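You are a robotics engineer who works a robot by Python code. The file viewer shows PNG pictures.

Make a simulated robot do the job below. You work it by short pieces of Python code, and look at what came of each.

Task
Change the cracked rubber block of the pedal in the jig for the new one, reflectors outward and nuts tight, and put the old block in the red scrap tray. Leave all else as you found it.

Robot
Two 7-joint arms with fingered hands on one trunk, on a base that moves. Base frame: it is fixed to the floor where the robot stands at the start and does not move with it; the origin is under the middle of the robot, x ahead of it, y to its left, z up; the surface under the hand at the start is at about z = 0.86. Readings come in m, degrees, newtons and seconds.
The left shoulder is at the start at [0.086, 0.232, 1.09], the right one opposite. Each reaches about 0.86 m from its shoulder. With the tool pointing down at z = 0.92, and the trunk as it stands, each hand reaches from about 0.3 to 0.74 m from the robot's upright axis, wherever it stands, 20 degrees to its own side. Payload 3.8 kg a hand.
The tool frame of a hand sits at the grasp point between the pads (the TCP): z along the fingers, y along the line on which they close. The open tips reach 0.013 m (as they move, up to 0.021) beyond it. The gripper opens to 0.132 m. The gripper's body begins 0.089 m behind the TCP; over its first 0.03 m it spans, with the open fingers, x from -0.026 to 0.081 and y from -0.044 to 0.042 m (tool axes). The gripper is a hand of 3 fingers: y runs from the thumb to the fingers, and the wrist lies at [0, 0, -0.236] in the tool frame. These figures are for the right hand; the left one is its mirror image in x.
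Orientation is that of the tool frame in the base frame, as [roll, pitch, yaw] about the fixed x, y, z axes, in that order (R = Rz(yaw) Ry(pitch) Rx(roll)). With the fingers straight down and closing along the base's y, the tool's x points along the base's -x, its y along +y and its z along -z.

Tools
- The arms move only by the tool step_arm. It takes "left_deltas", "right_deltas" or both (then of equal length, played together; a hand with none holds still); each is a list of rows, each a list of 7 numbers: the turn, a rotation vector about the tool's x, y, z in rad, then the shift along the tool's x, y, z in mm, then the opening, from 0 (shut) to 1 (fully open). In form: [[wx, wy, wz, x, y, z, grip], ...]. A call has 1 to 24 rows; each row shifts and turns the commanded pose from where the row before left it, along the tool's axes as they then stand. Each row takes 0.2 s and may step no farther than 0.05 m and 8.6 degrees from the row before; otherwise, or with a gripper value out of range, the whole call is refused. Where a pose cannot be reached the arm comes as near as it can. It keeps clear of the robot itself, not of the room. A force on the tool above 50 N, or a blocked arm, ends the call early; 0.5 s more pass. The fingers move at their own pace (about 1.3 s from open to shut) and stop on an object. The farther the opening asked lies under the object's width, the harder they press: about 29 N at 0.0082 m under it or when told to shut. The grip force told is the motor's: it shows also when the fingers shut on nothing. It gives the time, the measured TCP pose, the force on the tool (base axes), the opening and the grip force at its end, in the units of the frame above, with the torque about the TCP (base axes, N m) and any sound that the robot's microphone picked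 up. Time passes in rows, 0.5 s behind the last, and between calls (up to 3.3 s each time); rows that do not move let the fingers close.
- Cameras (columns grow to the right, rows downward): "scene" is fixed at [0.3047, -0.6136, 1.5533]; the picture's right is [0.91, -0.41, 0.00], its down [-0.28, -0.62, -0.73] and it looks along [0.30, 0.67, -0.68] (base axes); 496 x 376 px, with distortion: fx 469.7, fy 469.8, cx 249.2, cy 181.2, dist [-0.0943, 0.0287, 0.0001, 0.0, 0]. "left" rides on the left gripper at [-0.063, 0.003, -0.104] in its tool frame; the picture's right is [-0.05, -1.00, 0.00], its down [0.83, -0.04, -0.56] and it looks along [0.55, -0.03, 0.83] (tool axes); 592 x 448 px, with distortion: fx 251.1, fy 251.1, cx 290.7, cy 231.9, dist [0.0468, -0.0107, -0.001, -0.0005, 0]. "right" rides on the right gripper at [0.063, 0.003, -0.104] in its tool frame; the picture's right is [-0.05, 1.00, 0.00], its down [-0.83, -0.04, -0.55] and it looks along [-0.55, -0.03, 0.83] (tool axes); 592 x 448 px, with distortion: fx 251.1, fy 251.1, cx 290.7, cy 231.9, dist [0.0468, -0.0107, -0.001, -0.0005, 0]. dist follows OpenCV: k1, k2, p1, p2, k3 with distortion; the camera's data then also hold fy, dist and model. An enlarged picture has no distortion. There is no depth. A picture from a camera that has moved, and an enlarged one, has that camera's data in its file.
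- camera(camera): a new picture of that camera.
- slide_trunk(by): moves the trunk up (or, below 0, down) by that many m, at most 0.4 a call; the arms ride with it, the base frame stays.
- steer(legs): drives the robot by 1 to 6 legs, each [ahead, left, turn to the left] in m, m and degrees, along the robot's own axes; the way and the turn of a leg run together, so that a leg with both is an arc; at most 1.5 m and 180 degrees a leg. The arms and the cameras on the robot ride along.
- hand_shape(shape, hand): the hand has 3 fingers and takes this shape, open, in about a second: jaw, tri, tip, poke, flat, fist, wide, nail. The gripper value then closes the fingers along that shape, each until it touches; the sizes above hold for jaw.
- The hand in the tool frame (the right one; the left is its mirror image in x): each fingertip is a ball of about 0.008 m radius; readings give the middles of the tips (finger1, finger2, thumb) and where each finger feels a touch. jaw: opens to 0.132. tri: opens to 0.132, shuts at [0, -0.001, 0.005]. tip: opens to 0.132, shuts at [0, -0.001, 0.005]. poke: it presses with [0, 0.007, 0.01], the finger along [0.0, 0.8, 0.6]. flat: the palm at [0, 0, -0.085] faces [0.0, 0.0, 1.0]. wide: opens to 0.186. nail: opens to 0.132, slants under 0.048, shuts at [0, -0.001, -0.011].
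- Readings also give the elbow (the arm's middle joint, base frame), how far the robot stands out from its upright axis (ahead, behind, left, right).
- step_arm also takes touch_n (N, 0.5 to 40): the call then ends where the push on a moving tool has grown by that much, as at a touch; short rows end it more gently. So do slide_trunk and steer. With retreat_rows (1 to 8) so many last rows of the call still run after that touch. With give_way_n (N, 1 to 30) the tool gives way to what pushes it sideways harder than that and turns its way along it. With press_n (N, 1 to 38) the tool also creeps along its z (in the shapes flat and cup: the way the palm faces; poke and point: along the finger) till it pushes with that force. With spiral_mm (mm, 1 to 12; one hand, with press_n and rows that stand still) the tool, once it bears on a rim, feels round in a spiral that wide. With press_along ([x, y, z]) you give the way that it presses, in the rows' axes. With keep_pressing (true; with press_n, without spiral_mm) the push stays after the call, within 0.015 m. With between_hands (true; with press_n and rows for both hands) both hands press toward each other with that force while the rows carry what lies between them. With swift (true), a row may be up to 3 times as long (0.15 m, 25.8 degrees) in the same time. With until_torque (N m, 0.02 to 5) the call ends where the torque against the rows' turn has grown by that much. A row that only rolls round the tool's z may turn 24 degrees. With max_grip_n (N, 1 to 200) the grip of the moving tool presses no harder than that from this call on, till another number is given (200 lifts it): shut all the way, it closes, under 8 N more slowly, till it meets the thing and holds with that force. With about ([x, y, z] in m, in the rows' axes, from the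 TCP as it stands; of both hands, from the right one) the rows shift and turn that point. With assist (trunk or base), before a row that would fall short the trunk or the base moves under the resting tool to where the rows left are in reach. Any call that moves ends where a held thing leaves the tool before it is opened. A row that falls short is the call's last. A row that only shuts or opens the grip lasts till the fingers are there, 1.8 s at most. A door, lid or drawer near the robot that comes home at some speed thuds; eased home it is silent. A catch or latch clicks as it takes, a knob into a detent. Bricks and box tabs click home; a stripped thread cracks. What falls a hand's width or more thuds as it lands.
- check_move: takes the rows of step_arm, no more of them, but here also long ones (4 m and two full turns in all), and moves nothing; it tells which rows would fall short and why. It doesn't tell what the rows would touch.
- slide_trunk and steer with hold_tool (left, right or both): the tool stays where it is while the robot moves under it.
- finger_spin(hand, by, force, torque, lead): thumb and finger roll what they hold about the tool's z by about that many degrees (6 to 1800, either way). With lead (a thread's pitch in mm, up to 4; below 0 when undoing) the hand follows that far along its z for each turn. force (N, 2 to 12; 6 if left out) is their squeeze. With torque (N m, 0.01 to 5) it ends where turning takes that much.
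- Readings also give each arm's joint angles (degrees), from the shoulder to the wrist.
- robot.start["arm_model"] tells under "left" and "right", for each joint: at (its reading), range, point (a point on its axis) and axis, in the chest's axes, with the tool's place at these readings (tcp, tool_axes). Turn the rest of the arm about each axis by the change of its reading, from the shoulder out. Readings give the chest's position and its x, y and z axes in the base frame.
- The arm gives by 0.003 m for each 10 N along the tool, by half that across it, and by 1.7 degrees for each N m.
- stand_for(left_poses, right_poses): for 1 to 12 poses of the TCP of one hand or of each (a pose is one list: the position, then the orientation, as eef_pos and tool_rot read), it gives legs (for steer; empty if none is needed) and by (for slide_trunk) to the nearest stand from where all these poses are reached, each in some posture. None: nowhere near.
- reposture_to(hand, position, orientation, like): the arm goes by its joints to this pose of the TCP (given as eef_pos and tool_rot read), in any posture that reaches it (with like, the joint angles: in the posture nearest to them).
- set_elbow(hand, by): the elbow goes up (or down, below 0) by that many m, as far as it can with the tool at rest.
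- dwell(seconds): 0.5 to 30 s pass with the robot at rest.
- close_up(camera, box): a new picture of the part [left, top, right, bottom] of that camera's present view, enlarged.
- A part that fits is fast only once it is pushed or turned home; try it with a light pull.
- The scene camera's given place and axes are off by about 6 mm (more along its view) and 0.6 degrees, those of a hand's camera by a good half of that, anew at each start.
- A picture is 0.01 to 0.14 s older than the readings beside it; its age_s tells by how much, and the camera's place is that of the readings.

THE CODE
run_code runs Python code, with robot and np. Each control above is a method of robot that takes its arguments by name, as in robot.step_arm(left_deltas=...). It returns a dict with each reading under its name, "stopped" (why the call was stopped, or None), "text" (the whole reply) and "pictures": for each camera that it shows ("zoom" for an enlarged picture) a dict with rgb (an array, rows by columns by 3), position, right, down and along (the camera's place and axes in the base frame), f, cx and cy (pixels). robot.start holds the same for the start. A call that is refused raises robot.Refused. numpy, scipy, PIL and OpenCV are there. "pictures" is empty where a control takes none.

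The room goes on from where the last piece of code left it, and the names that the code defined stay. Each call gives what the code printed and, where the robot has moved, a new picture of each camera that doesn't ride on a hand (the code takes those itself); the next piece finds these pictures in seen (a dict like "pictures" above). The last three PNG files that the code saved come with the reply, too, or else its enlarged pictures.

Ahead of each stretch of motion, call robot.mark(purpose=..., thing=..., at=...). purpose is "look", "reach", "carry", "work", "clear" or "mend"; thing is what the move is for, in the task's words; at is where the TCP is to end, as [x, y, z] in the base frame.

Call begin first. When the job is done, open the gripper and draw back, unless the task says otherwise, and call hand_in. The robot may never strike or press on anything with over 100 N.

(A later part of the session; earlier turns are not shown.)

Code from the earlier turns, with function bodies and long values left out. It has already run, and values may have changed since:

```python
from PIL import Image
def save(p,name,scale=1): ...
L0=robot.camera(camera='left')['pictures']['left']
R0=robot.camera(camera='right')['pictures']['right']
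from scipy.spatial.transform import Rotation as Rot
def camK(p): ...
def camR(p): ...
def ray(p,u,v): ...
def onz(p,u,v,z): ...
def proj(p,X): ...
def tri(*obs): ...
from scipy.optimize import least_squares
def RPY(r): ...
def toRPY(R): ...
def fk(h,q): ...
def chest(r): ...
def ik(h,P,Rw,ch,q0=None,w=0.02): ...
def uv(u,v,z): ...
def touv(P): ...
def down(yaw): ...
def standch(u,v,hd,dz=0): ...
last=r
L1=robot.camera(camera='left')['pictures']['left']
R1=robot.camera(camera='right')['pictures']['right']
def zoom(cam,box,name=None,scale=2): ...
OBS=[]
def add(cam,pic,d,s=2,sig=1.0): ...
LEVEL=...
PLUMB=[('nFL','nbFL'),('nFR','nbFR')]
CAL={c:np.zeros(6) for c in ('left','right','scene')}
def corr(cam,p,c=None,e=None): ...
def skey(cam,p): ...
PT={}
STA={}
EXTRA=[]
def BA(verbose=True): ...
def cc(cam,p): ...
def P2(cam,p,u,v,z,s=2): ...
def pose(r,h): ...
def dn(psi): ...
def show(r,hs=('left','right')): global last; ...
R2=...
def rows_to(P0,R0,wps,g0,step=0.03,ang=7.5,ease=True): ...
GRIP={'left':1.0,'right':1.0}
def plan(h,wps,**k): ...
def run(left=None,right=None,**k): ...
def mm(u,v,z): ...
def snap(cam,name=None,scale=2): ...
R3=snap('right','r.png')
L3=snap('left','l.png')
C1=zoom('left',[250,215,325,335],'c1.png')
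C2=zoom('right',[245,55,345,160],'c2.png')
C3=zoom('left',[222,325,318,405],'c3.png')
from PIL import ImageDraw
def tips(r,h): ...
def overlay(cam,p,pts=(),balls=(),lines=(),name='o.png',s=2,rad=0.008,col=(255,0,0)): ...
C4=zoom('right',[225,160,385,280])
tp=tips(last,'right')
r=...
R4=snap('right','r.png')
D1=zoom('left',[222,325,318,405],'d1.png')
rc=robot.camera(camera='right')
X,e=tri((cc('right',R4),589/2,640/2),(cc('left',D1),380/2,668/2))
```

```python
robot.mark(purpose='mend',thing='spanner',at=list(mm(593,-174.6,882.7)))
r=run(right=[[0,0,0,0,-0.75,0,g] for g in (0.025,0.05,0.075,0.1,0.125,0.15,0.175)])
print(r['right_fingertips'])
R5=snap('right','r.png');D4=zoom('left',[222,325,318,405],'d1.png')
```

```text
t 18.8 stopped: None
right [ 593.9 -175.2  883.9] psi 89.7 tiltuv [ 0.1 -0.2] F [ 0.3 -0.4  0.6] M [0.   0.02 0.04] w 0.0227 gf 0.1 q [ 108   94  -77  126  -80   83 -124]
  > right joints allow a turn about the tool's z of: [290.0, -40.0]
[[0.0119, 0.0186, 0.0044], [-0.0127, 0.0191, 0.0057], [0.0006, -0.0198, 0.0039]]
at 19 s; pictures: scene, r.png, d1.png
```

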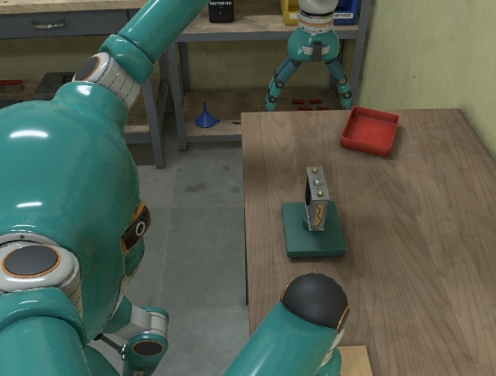

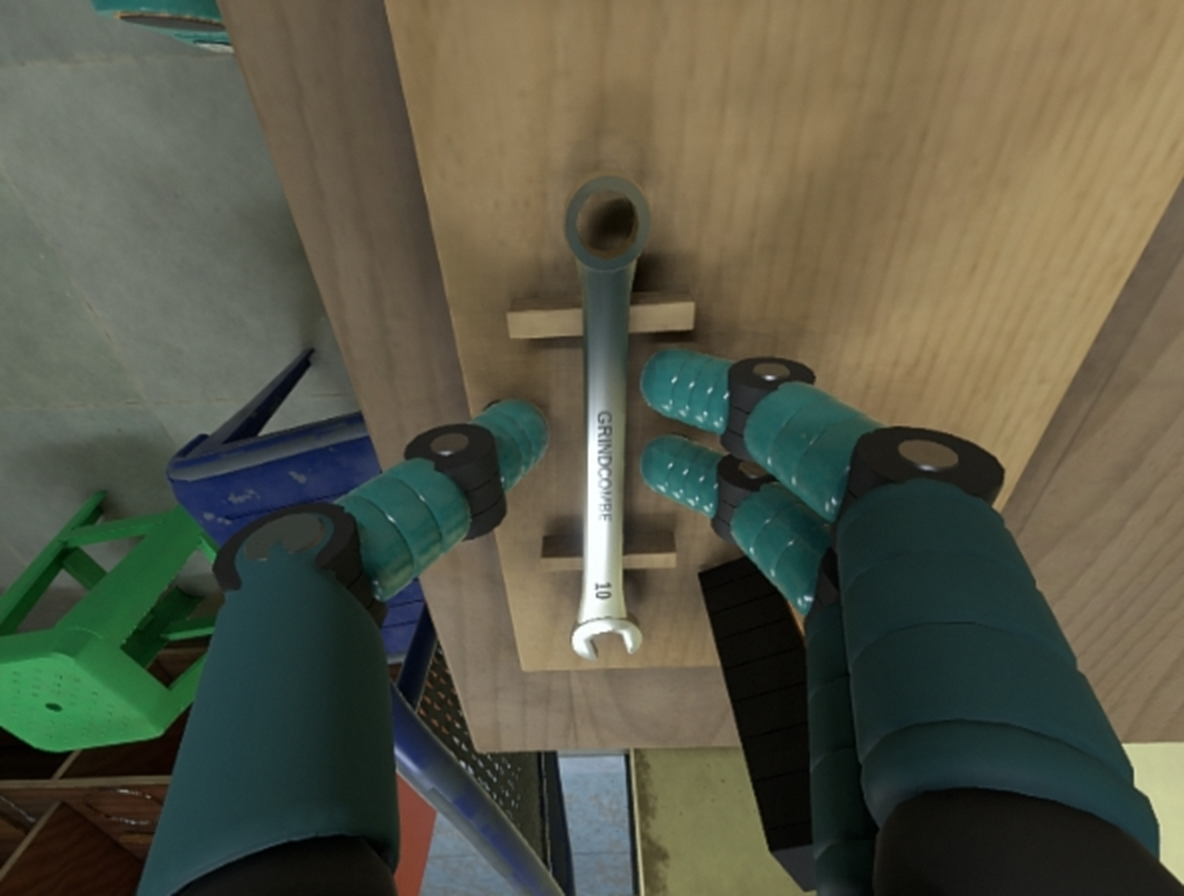

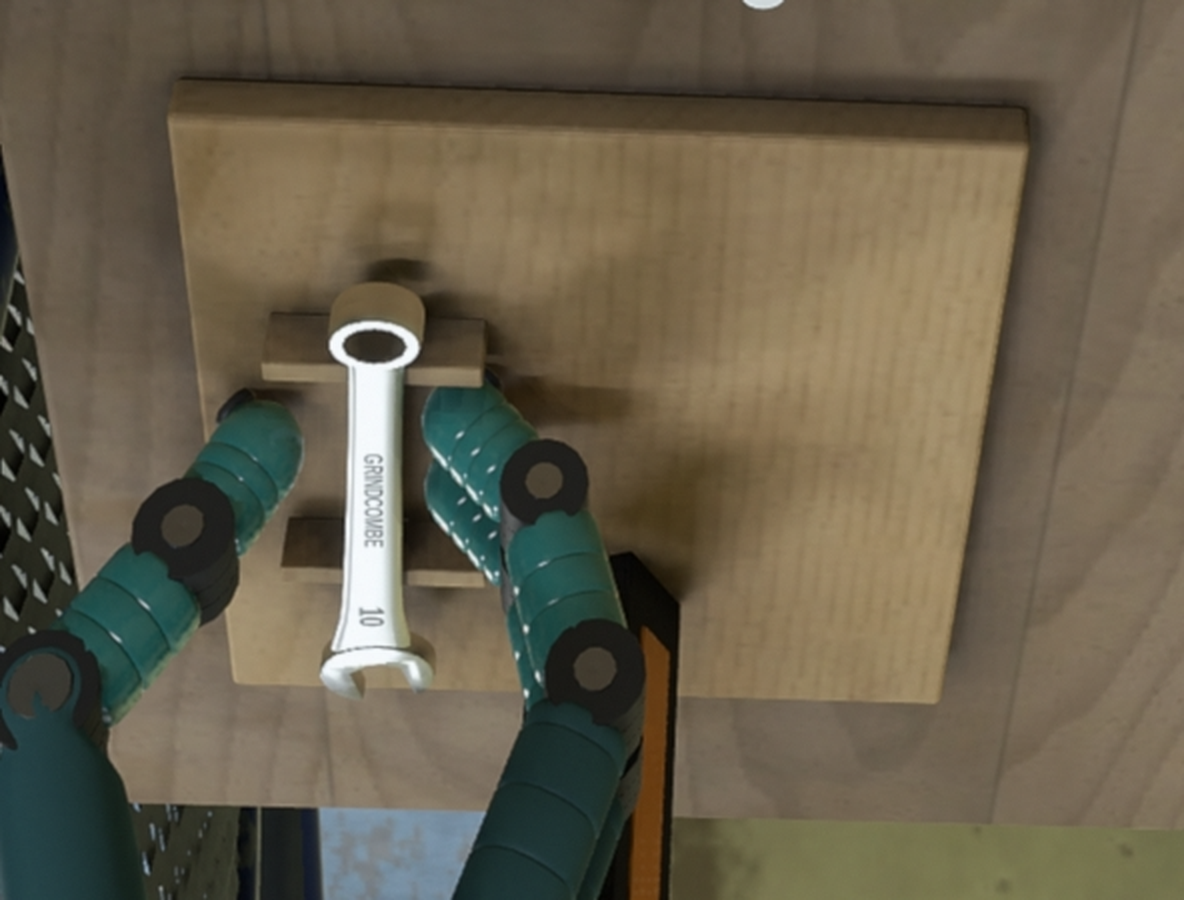

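```python
E1=zoom('right',[235,80,375,185],'e1.png')
E2=zoom('right',[255,260,350,340],'e2.png')
# nominal mounts from the description
def tool_from_cam(h,p):
    Rm=MOUNT[h][1];R=camR(p)@Rm.T;return np.array(p['position'])-R@MOUNT[h][0],R
MOUNT={}
for h,p in (('left',L0),('right',R0)):
    P,R=pose(robot.start,h);print(h,R.T@(p['position']-P),(R.T@camR(p)).T)
sg={'left':-1,'right':1}
for h in sg:
    s=sg[h];al=np.array([-s*0.5547,-0.0277,0.8316]);rt=np.array([-0.0513,s*0.9987,0.]);rt=rt-al*(al@rt);rt/=np.linalg.norm(rt);al/=np.linalg.norm(al)
    MOUNT[h]=(np.array([s*.063,.003,-.104]),np.array([rt,np.cross(al,rt),al]).T)
for n,p in (('R0',R0),('R1',R1),('R2',R2),('R3',R3),('R4',R4),('R5',R5),('E1',E1)):
    P,R=tool_from_cam('right',p);print(n,touv(P)*1000,toRPY(R).round(2))
for n,p in (('L0',L0),('L1',L1),('L3',L3),('C3',C3),('D1',D1),('D4',D4)):
    P,R=tool_from_cam('left',p);print(n,touv(P)*1000,toRPY(R).round(2))
```

```text
left [-0.0621  0.0019 -0.1052] [[-0.0527 -0.9986  0.0024]
 [ 0.8305 -0.0452 -0.5552]
 [ 0.5545 -0.0272  0.8317]]
right [ 0.0655  0.0028 -0.104 ] [[-0.0498  0.9988 -0.0026]
 [-0.8301 -0.0428 -0.5559]
 [-0.5554 -0.0256  0.8312]]
R0 [ 533.8259 -155.456  1129.3482] [ 179.99    0.04 -179.94]
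R1 [ 610.4281 -239.365  1128.1564] [-179.95    0.05  156.8 ]
R2 [ 598.09   -175.8078 1009.9672] [179.87  -0.3   66.97]
R3 [ 596.425  -176.1535  911.2773] [179.95   0.07  67.  ]
R4 [ 596.7373 -174.9758  884.5925] [179.98   0.18  66.95]
R5 [ 591.9689 -176.1806  882.9388] [-179.98    0.13   66.92]
E1 [ 591.9689 -176.1806  882.9388] [-179.98    0.13   66.92]
L0 [ 426.6952  272.0233 1136.9924] [ 180.      0.01 -179.89]
L1 [ 679.8173  196.6651 1136.1557] [-179.93    0.04  157.01]
L3 [ 654.2914  310.1144 1071.0308] [ 179.93    0.06 -112.51]
C3 [ 654.2914  310.1144 1071.0308] [ 179.93    0.06 -112.51]
D1 [ 655.2417  310.5891 1070.4494] [ 179.87    0.22 -112.65]
D4 [ 655.244   310.5851 1070.4519] [ 179.87    0.22 -112.65]
at 19 s; pictures: e1.png, e2.png
```

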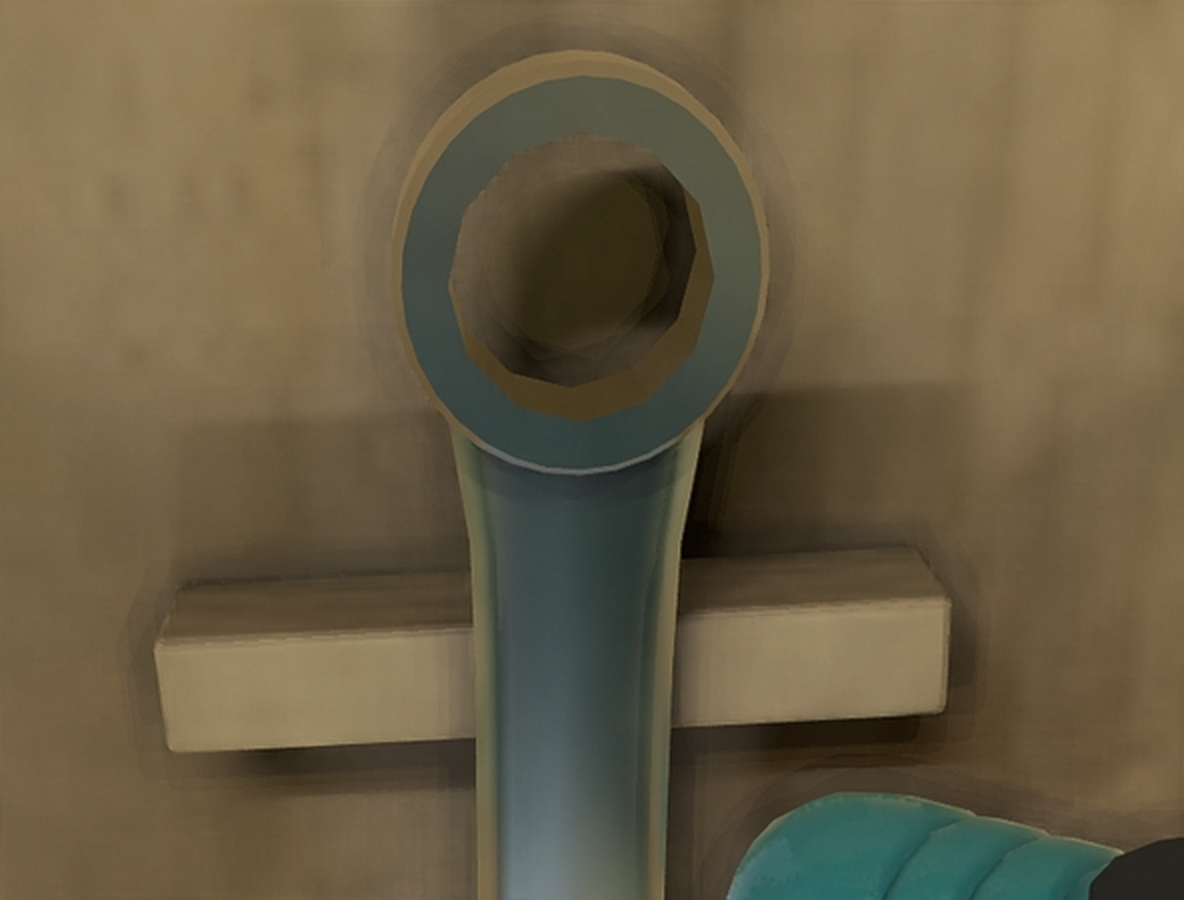

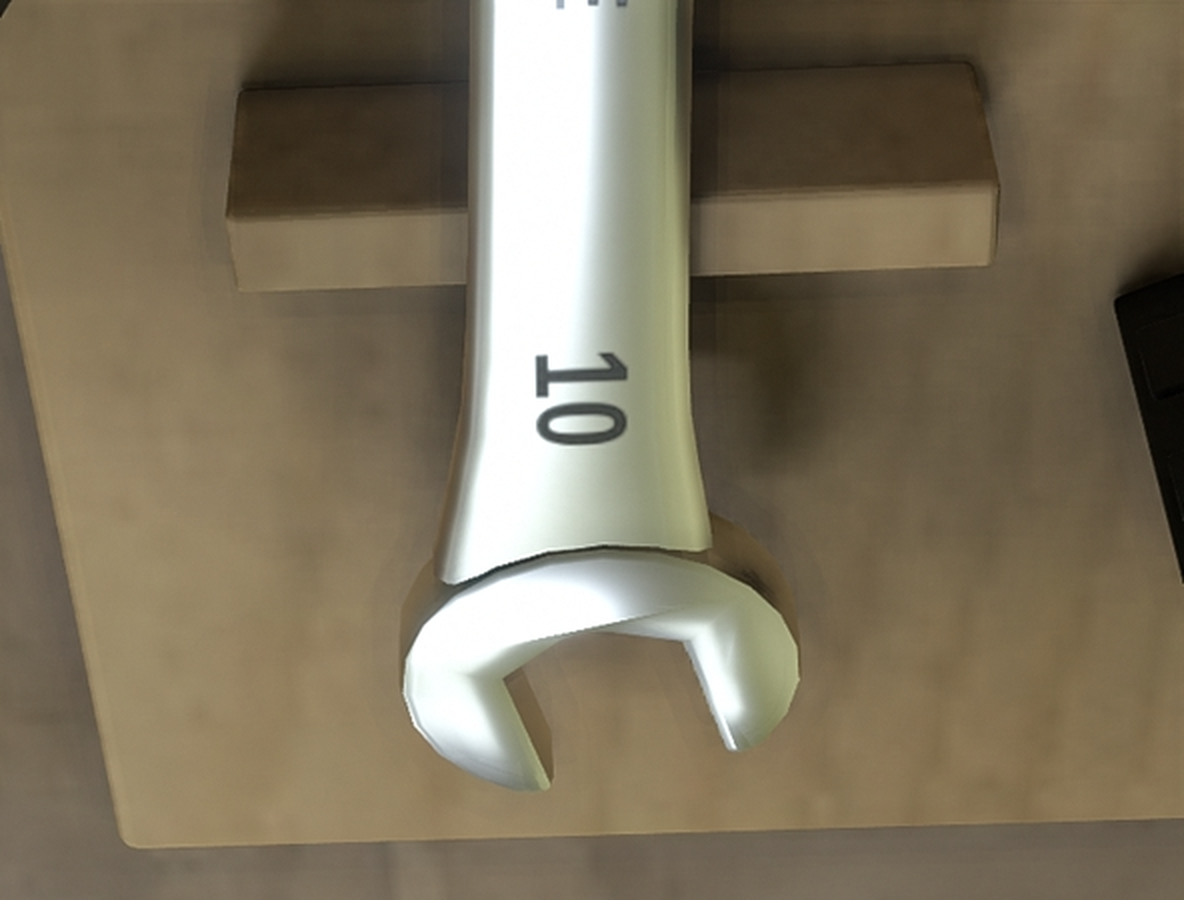

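```python
import inspect
src=inspect.getsource(BA) if False else None
STASIG=np.array([.0007]*3+[.001]*3)
def BA(verbose=True):
    names=sorted({o[2] for o in OBS});cams=['left','right','scene']
    sts=sorted({skey(o[0],o[1]) for o in OBS if o[0]!='scene'})
    for n in names:
        if n not in PT:
            ob=[(corr(o[0],o[1]),o[3],o[4]) for o in OBS if o[2]==n]
            PT[n]=tri(*ob)[0] if len({tuple(o[0]['position']) for o in ob})>1 else onz(*ob[0],0.9)
    pre=[]
    for cam,p,n,u,v,s in OBS:
        o,r=ray(p,u,v);R=camR(p);rc=R.T@r
        pre.append((cams.index(cam),sts.index(skey(cam,p)) if cam!='scene' else -1,names.index(n),R,o,rc[:2]/rc[2],p['f']/s))
    ci,si,ni,Rs,os_,xy,wt=[np.array([a[k] for a in pre]) for k in range(7)]
    x0=np.r_[np.concatenate([CAL[c] for c in cams]),np.concatenate([STA.get(k,np.zeros(6)) for k in sts]),np.concatenate([PT[n] for n in names])]
    def f(x,raw=False):
        C=x[:18].reshape(3,6);E=np.vstack([x[18:18+6*len(sts)].reshape(-1,6),np.zeros(6)]);X=x[18+6*len(sts):].reshape(-1,3)
        RC=Rot.from_rotvec(C[:,3:]).as_matrix();RE=Rot.from_rotvec(E[:,3:]).as_matrix()
        R2=RE[si]@Rs@RC[ci];pos=os_+np.einsum('nij,nj->ni',Rs,C[ci,:3])+E[si,:3]
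        Xc=np.einsum('nji,nj->ni',R2,X[ni]-pos);res=(Xc[:,:2]/Xc[:,2:]-xy)*wt[:,None]
        if raw: return res
        out=[res.ravel(),(C[:2]/np.array([.003]*3+[.005]*3)).ravel(),C[2]/np.array([.005,.005,.009,.008,.008,.008]),(E[:-1]/STASIG).ravel()]
        D={n:X[i] for i,n in enumerate(names)}
        for g in LEVEL:
            zs=np.array([D[n][2] for n in g if n in D]);out.append((zs-zs.mean())/.0002)
        for a,b in PLUMB:
            if a in D and b in D: out.append((D[a]-D[b])[:2]/.0003)
        for e in EXTRA: out.append(np.atleast_1d(e(D,C)))
        return np.concatenate(out)
    s=least_squares(f,x0,x_scale=1e-3,loss='soft_l1',f_scale=2,max_nfev=40)
    for i,c in enumerate(cams): CAL[c]=s.x[6*i:6*i+6]
    for i,k in enumerate(sts): STA[k]=s.x[18+6*i:24+6*i]
    X=s.x[18+6*len(sts):].reshape(-1,3)
    cov=np.linalg.pinv(s.jac.T@s.jac);sd=np.sqrt(np.diag(cov))
    for i,n in enumerate(names): PT[n]=X[i]
    res=f(s.x,True)
    print('rms',np.sqrt((res**2).mean()).round(2),[(o[0],o[2],r.round(1)) for o,r in zip(OBS,res) if np.abs(r).max()>2.5])
    for i,c in enumerate(cams): print(c,(CAL[c][:3]*1000).round(1),np.degrees(CAL[c][3:]).round(2),'+-',(sd[6*i:6*i+3]*1000).round(1),np.degrees(sd[6*i+3:6*i+6]).round(2))
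    if verbose:
        for i,n in enumerate(names):
            if verbose is True or n in verbose: print(n,(touv(PT[n])*1000).round(1),(sd[18+6*len(sts)+3*i:][:3]*1000).round(1))
add('right',E1,dict(ring2=(581,277),rLfl=(153,645),rLfr=(169,752),rLbl=(951,597),rLbr=(947,712)),sig=1.5)
add('right',E2,dict(rRfl=(226,218),rRfr=(238,292),rRbl=(1000,182),rRbr=(993,265),bFR=(122,849),rootF2=(504,681),rootB2=(683,642)),sig=1.5)
add('left',D4,dict(bFL=(168,121),bBL=(1029,151),bBR=(938,704),bFR=(234,684),ring2=(374,345),rLfl=(262,364),rLbl=(483,371),rRfl=(281,567),rRbl=(484,573)))
LEVEL+= [['ring','ring2'],['rootF','rootB','rootF2','rootB2']]
BA(['bFL','ring','ring2','rootF','rootB','rootF2','rootB2','sA','sB','pFL','rLfl'])
def station_tcp(h,p):
    q=corr(h,p,np.zeros(6),STA.get(skey(h,p)));return tool_from_cam(h,q)
P,R=station_tcp('right',E1);print(touv(P)*1000,toRPY(R))
tp=[P+R@np.array(t) for t in ([.012,.019,.005],[-.012,.019,.005],[0,-.0202,.004])]
E3=zoom('right',[225,160,385,280])
overlay('right',E3,pts=tp,balls=tp,name='o1.png');overlay('left',D4,pts=tp,balls=tp,name='o2.png')
```

```text
rms 0.43 []
left [-0.4  2.7  4.5] [-0.46  0.09  0.11] +- [0.8 1.4 2. ] [0.07 0.08 0.08]
right [-2.5  2.2  0.2] [-0.13 -0.35  0.03] +- [0.6 1.4 2. ] [0.1  0.11 0.1 ]
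scene [-2.3 -0.2 -8.7] [0.69 0.01 0.61] +- [3.  3.4 2.1] [0.23 0.21 0.14]
bFL [560.4 -88.9 870.8] [0.5 0.5 2.4]
pFL [642.6 208.4 992.9] [0.6 0.6 2.4]
rLfl [ 574.9 -146.8  880.8] [0.5 0.5 2.4]
ring [ 598.1 -124.7  886.2] [0.5 0.5 2.4]
ring2 [ 596.7 -130.3  886.2] [0.5 0.5 2.4]
rootB [ 601.9 -243.8  885.3] [0.6 0.6 2.4]
rootB2 [ 597.3 -248.8  885.3] [0.6 0.9 2.4]
rootF [ 592.1 -246.5  885.3] [0.6 0.6 2.4]
rootF2 [ 587.1 -251.7  885.3] [0.7 0.9 2.4]
sA [ 657.2  133.1 1002.4] [0.5 0.6 2.4]
sB [ 657.4  195.5 1002.3] [0.6 0.6 2.4]
[ 592.52   -175.8984  882.8356] [-179.9928    0.1313   66.9348]
at 19 s; pictures: o1.png, o2.png
```

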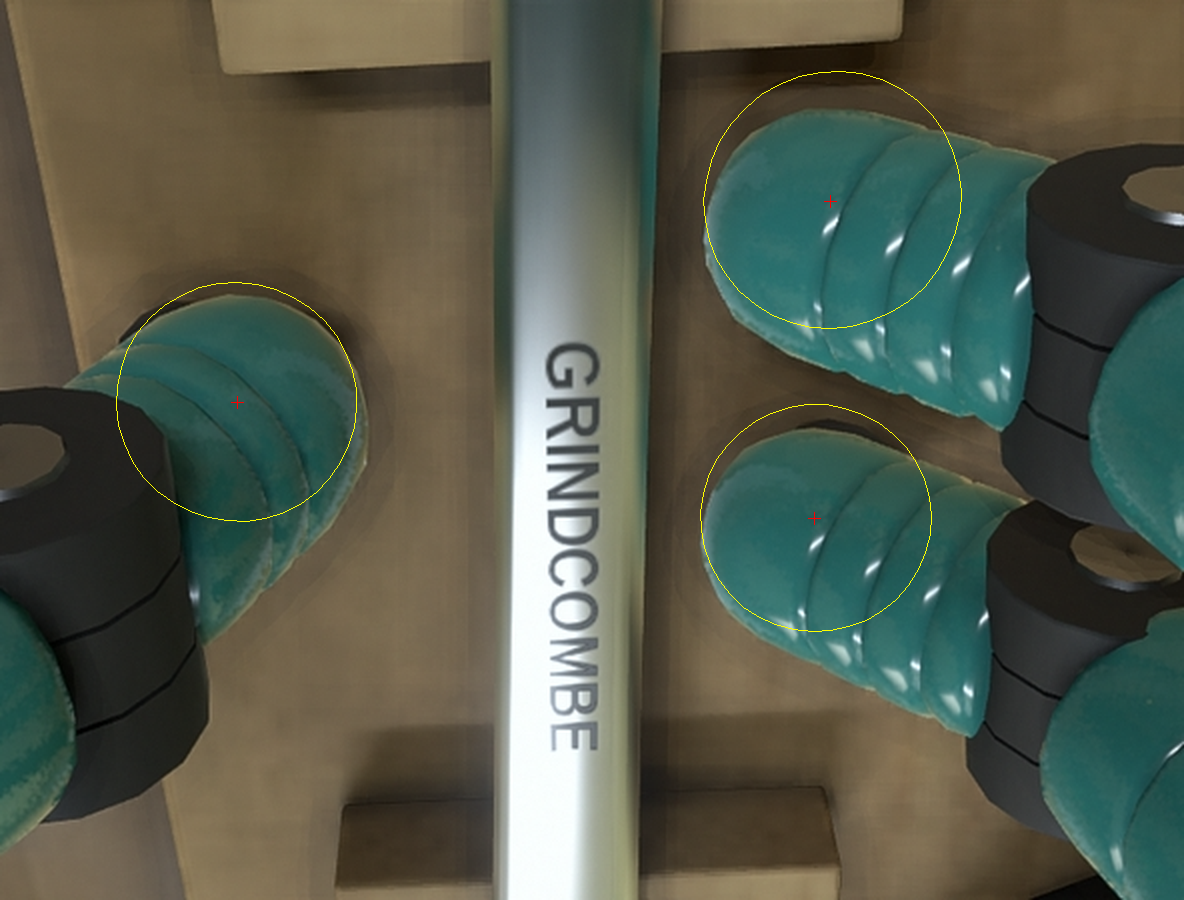

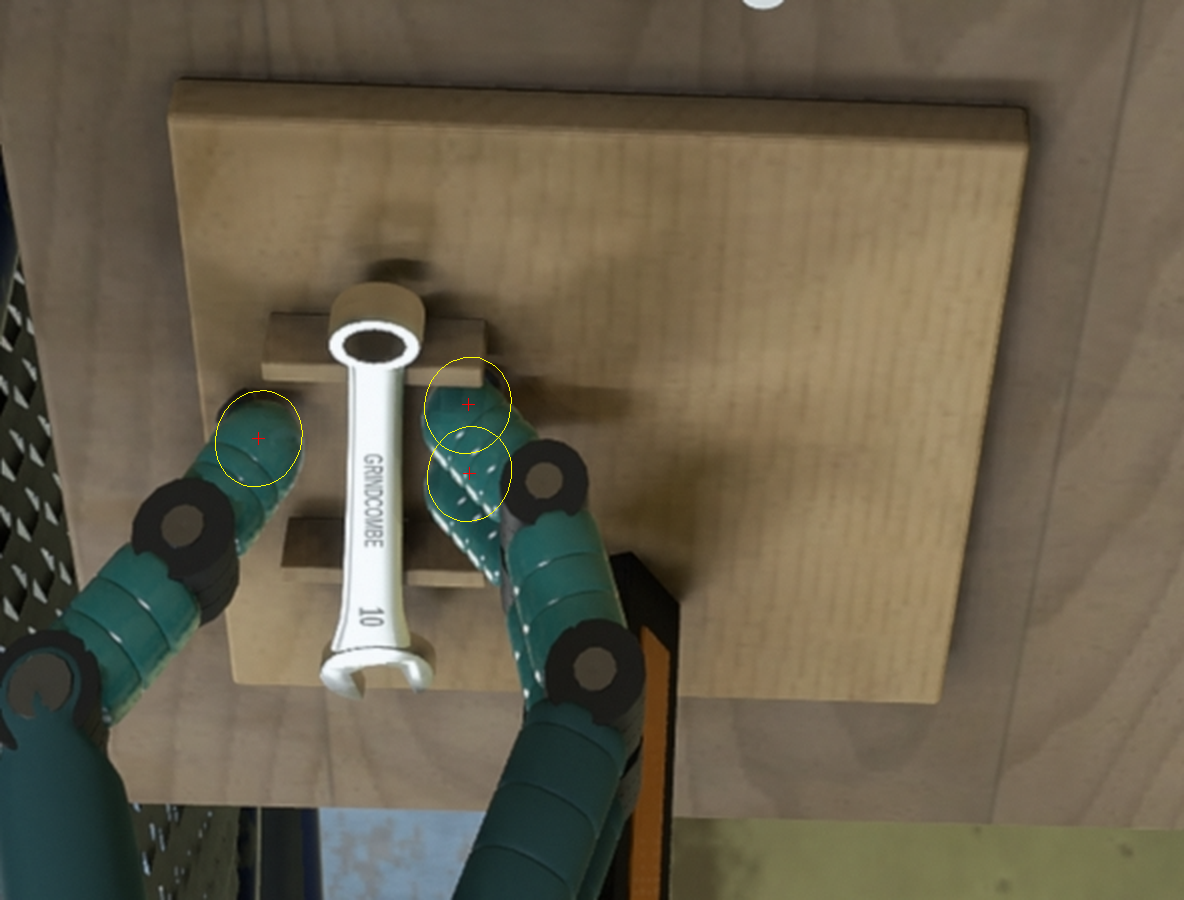

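```python
CMD={'right':(mm(593.0,-175.3,883.6),dn(89.7)),'left':(mm(655.0,310.2,1070.2),dn(-89.9))}
def apply_rows(P,R,rows,about=None):
    P=np.array(P);R=np.array(R);a=np.zeros(3) if about is None else np.array(about)
    for w in rows:
        A=P+R@a+R@np.array(w[3:6])/1000;R=R@Rot.from_rotvec(w[:3]).as_matrix();P=A-R@a
    return P,R
def plan(h,wps,**k): return rows_to(*CMD[h],wps,GRIP[h],**k)
def run(left=None,right=None,**k):
    if left is not None and right is not None:
        n=max(len(left),len(right))
        left=left+[[0]*6+[left[-1][6]]]*(n-len(left));right=right+[[0]*6+[right[-1][6]]]*(n-len(right))
    a={}
    if left is not None: a['left_deltas']=left
    if right is not None: a['right_deltas']=right
    r=robot.step_arm(**a,**k);hs=[h for h in ('left','right') if h+'_deltas' in a];show(r,hs)
    for h in hs:
        GRIP[h]=a[h+'_deltas'][-1][6]
        if r['stopped'] or 'press_n' in k or 'give_way_n' in k: CMD[h]=pose(r,h)
        else:
            CMD[h]=apply_rows(*CMD[h],a[h+'_deltas'],k.get('about'))
            print('   cmd',h,(touv(CMD[h][0])*1000).round(1),'meas-cmd',(touv(pose(r,h)[0]-CMD[h][0])*1000).round(1))
    return r
robot.mark(purpose='mend',thing='spanner',at=list(mm(595.9,-175.5,887.8)))
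r=run(right=plan('right',[(mm(595.9,-175.5,887.8),dn(88.1),0.14)])+[[0,0,0,0,0,0,0.055]])
print(r['right_fingertips'])
E4=zoom('right',[200,90,410,340],'e4.png');D5=zoom('left',[225,340,290,390],'d1.png')
```

```text
t 20.5 stopped: None
right [ 596.5 -175.9  890.6] psi 88.1 tiltuv [-0.1 -0.2] F [ 0.2 -0.4  6.8] M [0.03 0.03 0.01] w 0.0086 gf 10.7 q [ 109   94  -76  125  -78   84 -122]
  > right_touch: [[0.0119, 0.0043, 0.006], [-0.0106, 0.0029, 0.0054], [-0.0006, -0.004, 0.0081]]
  > right joints allow a turn about the tool's z of: [290.0, -50.0]
   cmd right [ 595.9 -175.5  887.8] meas-cmd [ 0.6 -0.4  2.8]
[[0.0122, 0.009, 0.0044], [-0.0118, 0.0084, 0.0024], [-0.0002, -0.0057, 0.0008]]
at 20 s; pictures: scene, e4.png, d1.png
```

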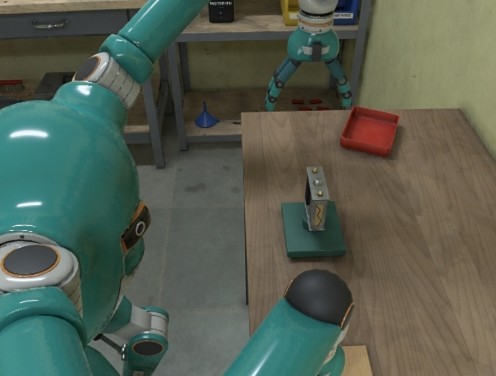

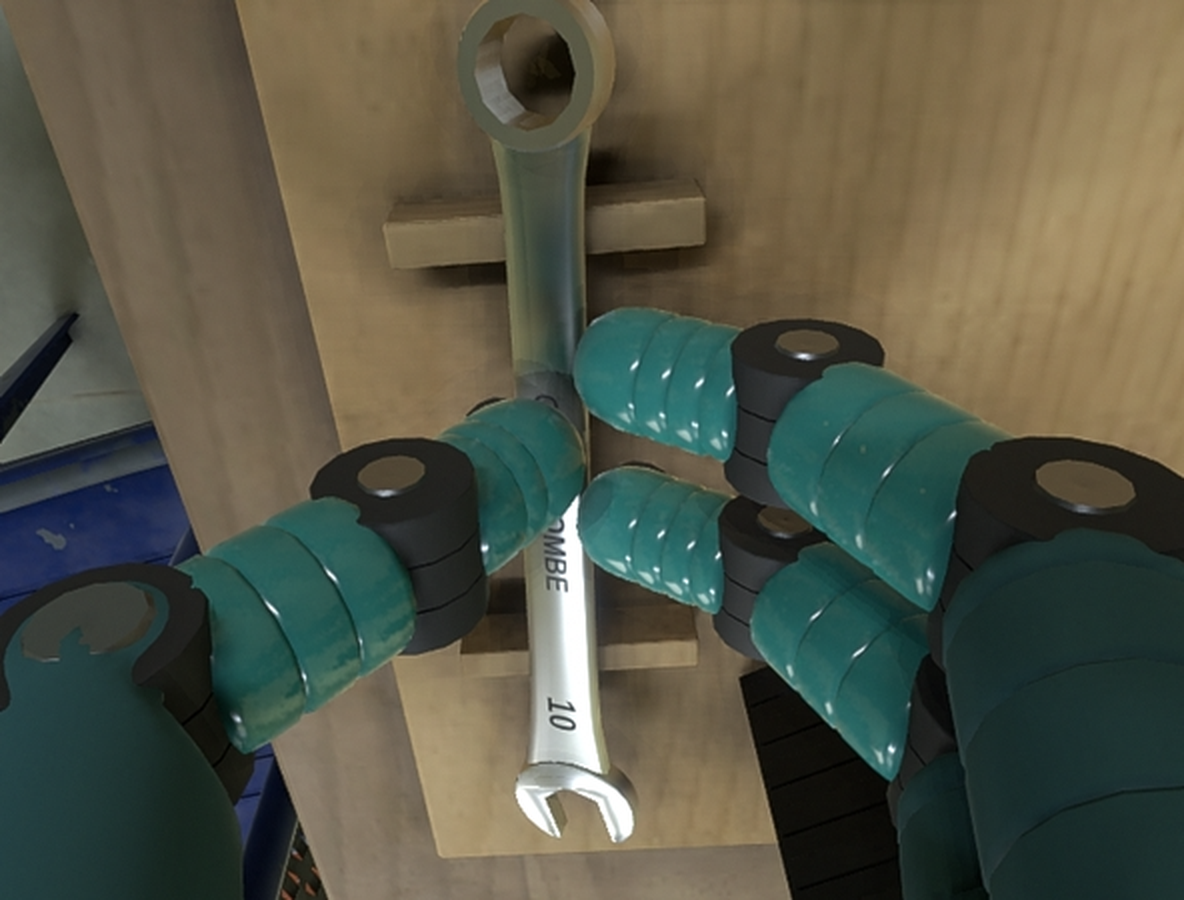

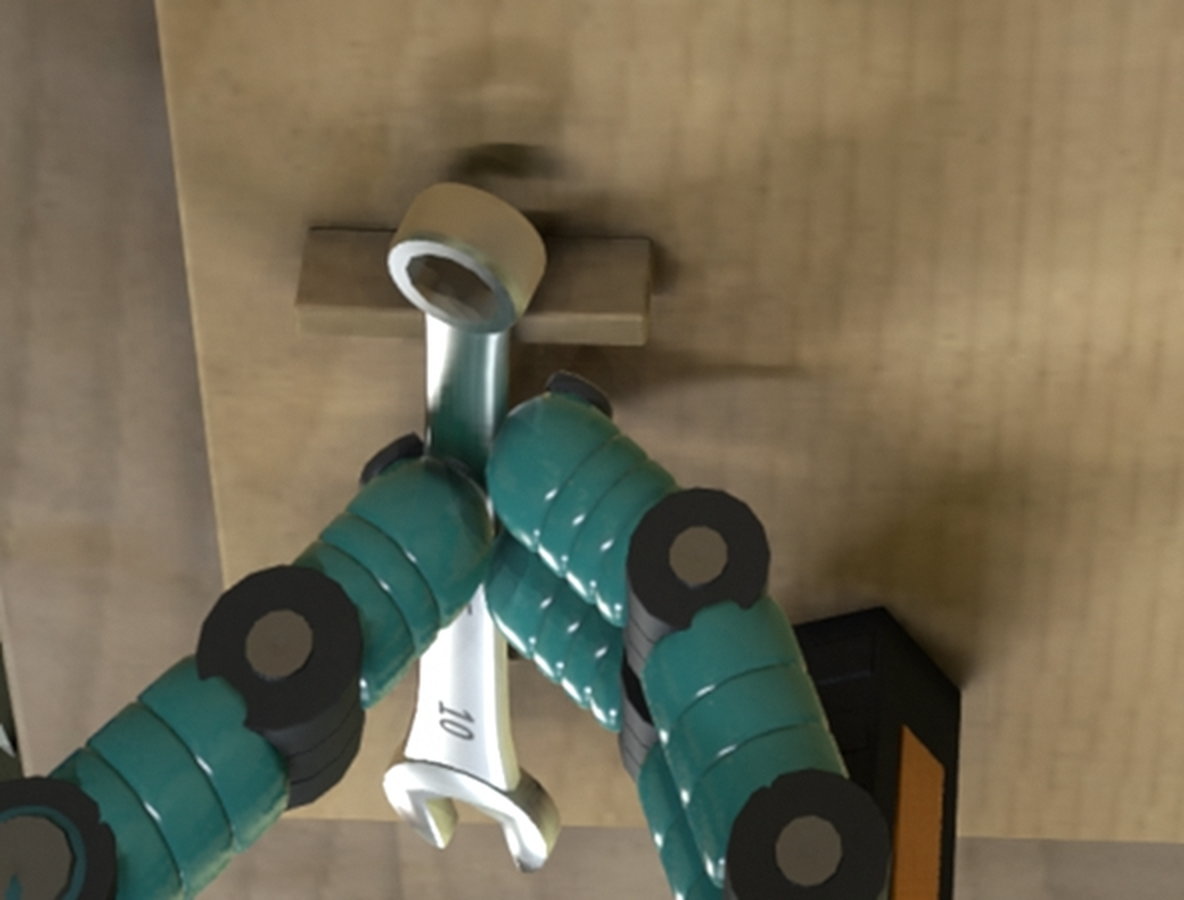

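```python
F1=zoom('right',[262,250,345,345],'f1.png')
F2=zoom('right',[255,75,340,175],'f2.png')
F3=zoom('right',[255,165,345,250],'f3.png')
P,R=tool_from_cam('right',F1);print(touv(P)*1000)
```

```text
[ 594.8681 -175.8375  891.6417]
at 20 s; pictures: f1.png, f2.png, f3.png
```

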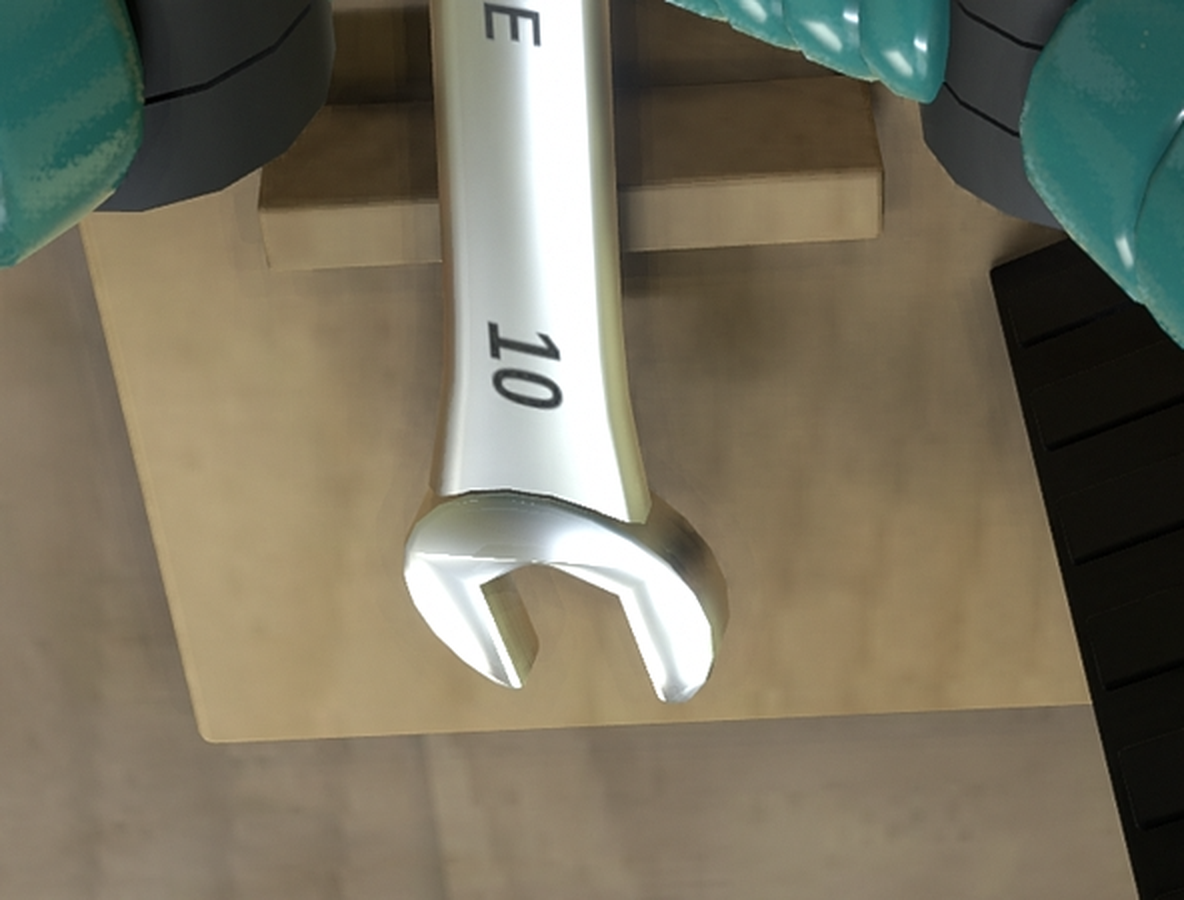

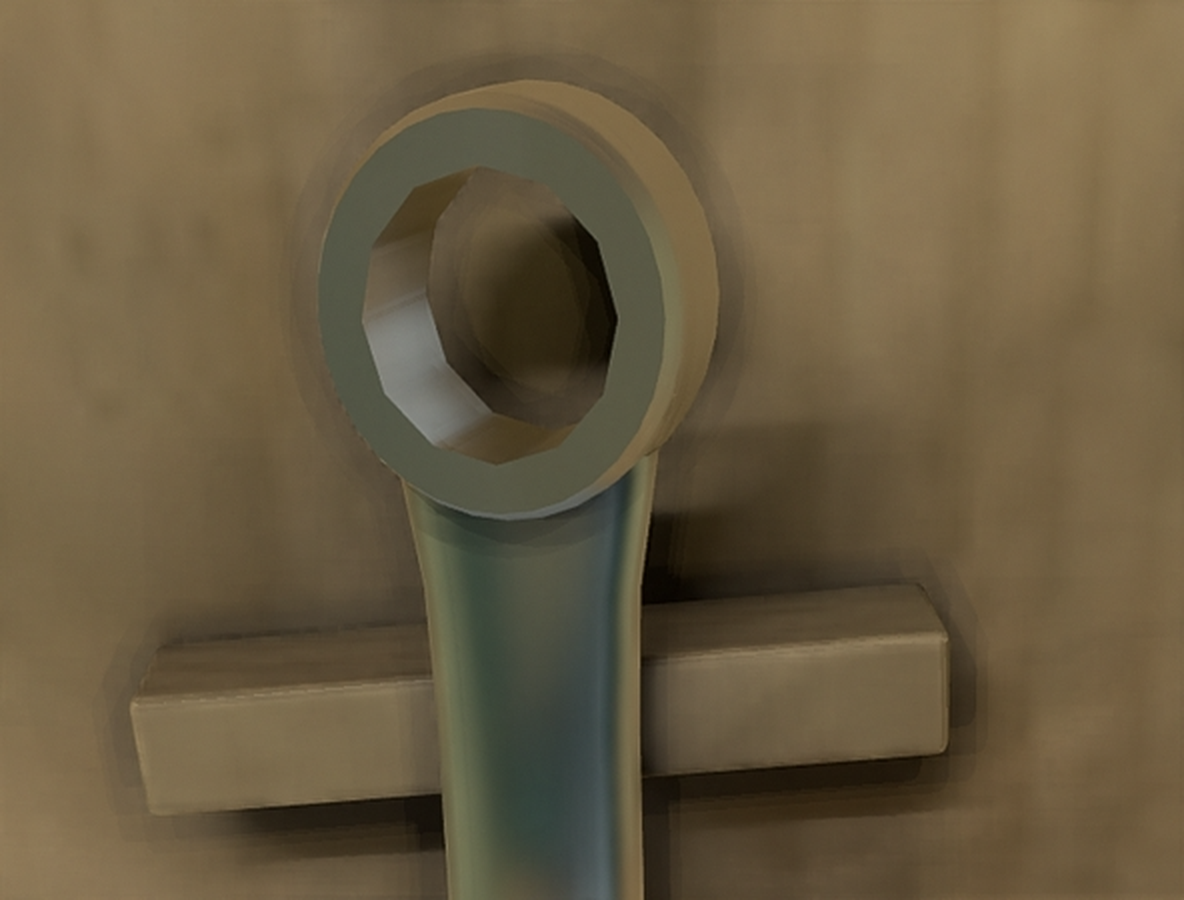

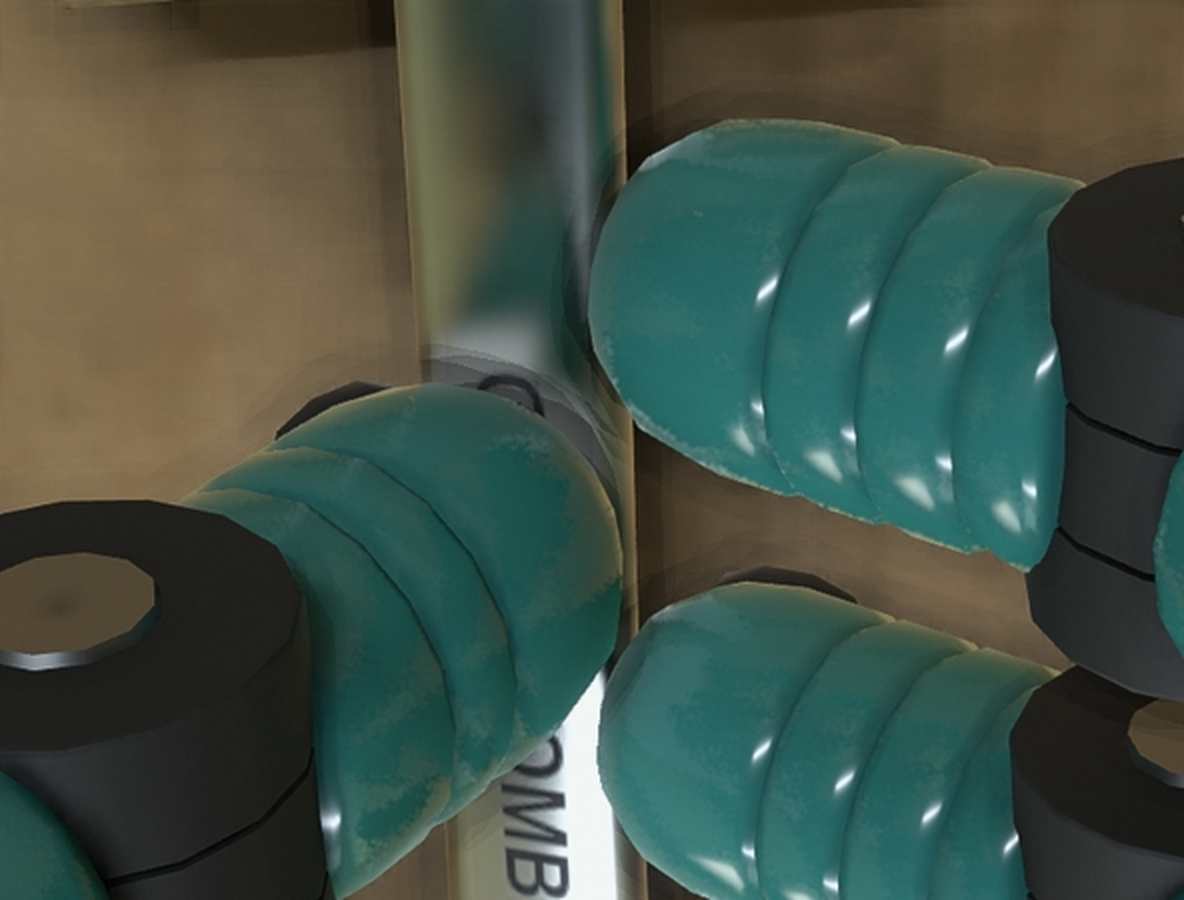

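```python
add('right',F2,dict(rLfl=(130,700),rLfr=(148,816),rLbl=(948,632),rLbr=(947,753),ring3=(490,317)),sig=1.5)
add('right',F1,dict(rRfl=(258,210),rRfr=(270,269),rRbl=(883,170),rRbr=(881,236),bFR=(201,744),rootF3=(481,587),rootB3=(620,597)),sig=1.5)
add('left',D5,dict(ring3=(452,286),rLfl=(296,306),rLbl=(646,316),rootF3=(425,798),rootB3=(501,820)),sig=1.5)
BA(['ring3','rootF3','rootB3','rLfl','bFL'])
P,R=station_tcp('right',F1);print('tcp',touv(P)*1000)
for n in ('ring3','rootF3','rootB3','rLfl','rRfl'): print(n,R.T@(PT[n]-P)*1000)
# pins of the distal joints seen from both cameras
for n,a,b in (('f1',(806,343),(698,556)),('th',(392,474),(280,644))):
    X,e=tri((cc('right',E4),a[0]/2-.25,a[1]/2-.25),(cc('left',D5),b[0]/2-.25,b[1]/2-.25));print(n,R.T@(X-P)*1000,e)
P5,R5_=station_tcp('right',E1)
for n,a,b in (('f1',(772,370),(543,481)),('th',(449,444),(182,526))):
    X,e=tri((cc('right',R5),a[0]/2-.25,a[1]/2-.25),(cc('left',D4),b[0]/2-.25,b[1]/2-.25));print(n,R5_.T@(X-P5)*1000,e)
```

```text
rms 0.42 []
left [-0.5  2.9  4.3] [-0.47  0.08  0.1 ] +- [0.8 1.4 2. ] [0.07 0.08 0.08]
right [-2.5  2.   0.3] [-0.13 -0.33  0.03] +- [0.6 1.4 2. ] [0.09 0.11 0.1 ]
scene [-2.2 -0.2 -8.5] [0.7  0.   0.61] +- [3.  3.4 2.1] [0.23 0.21 0.14]
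bFL [560.3 -88.8 871. ] [0.5 0.5 2.4]
rLfl [ 574.8 -146.6  881.1] [0.5 0.5 2.4]
ring3 [ 594.3 -130.   887.6] [0.5 0.5 2.4]
rootB3 [ 595.5 -250.5  887.8] [0.9 1.6 2.7]
rootF3 [ 585.7 -253.   884.3] [1.  1.6 2.7]
tcp [ 595.2636 -175.7657  890.2121]
ring3 [45.6716 -2.5572  2.5102]
rootF3 [-77.5556  -6.89     6.1126]
rootB3 [-74.6572   2.8818   2.567 ]
rLfl [ 28.4607 -21.4239   9.1299]
rRfl [-43.7777 -19.3687   9.2301]
f1 [ 19.5408  26.5605 -12.36  ] [0.03, 0.03]
th [  9.1918 -19.1941 -18.7058] [0.06, 0.06]
f1 [ 19.8169  34.6004 -12.7715] [0.21, 0.21]
th [  8.7863 -30.041  -16.9028] [0.02, 0.02]
at 20 s; pictures: none, as the robot has not moved
```

```python
EXTRA.append(lambda D,C:(D['rLfl'][2]-0.8786)/0.0005)
r=run(right=[[0,0,0,0,0,0,0.10],[0,0,0,0,-0.5,1.5,0.145],[0,0,0,0,-0.5,1.5,0.145]])
print(r['right_fingertips'])
G1=zoom('right',[200,70,410,345],'g1.png');G2=zoom('left',[225,340,290,390],'g2.png')
```

```text
t 22.8 stopped: None
right [ 595.1 -175.1  885.3] psi 88.1 tiltuv [-0.4 -0.2] F [-0.2  0.2 -0.5] M [-0.04  0.02 -0.04] w 0.0189 gf 0.0 q [ 108   94  -76  125  -79   84 -122]
  > right joints allow a turn about the tool's z of: [290.0, -50.0]
   cmd right [ 594.9 -175.5  884.8] meas-cmd [0.2 0.3 0.5]
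[[0.0114, 0.017, 0.0048], [-0.012, 0.0168, 0.0053], [0.0005, -0.0188, 0.0036]]
at 23 s; pictures: scene, g1.png, g2.png
```

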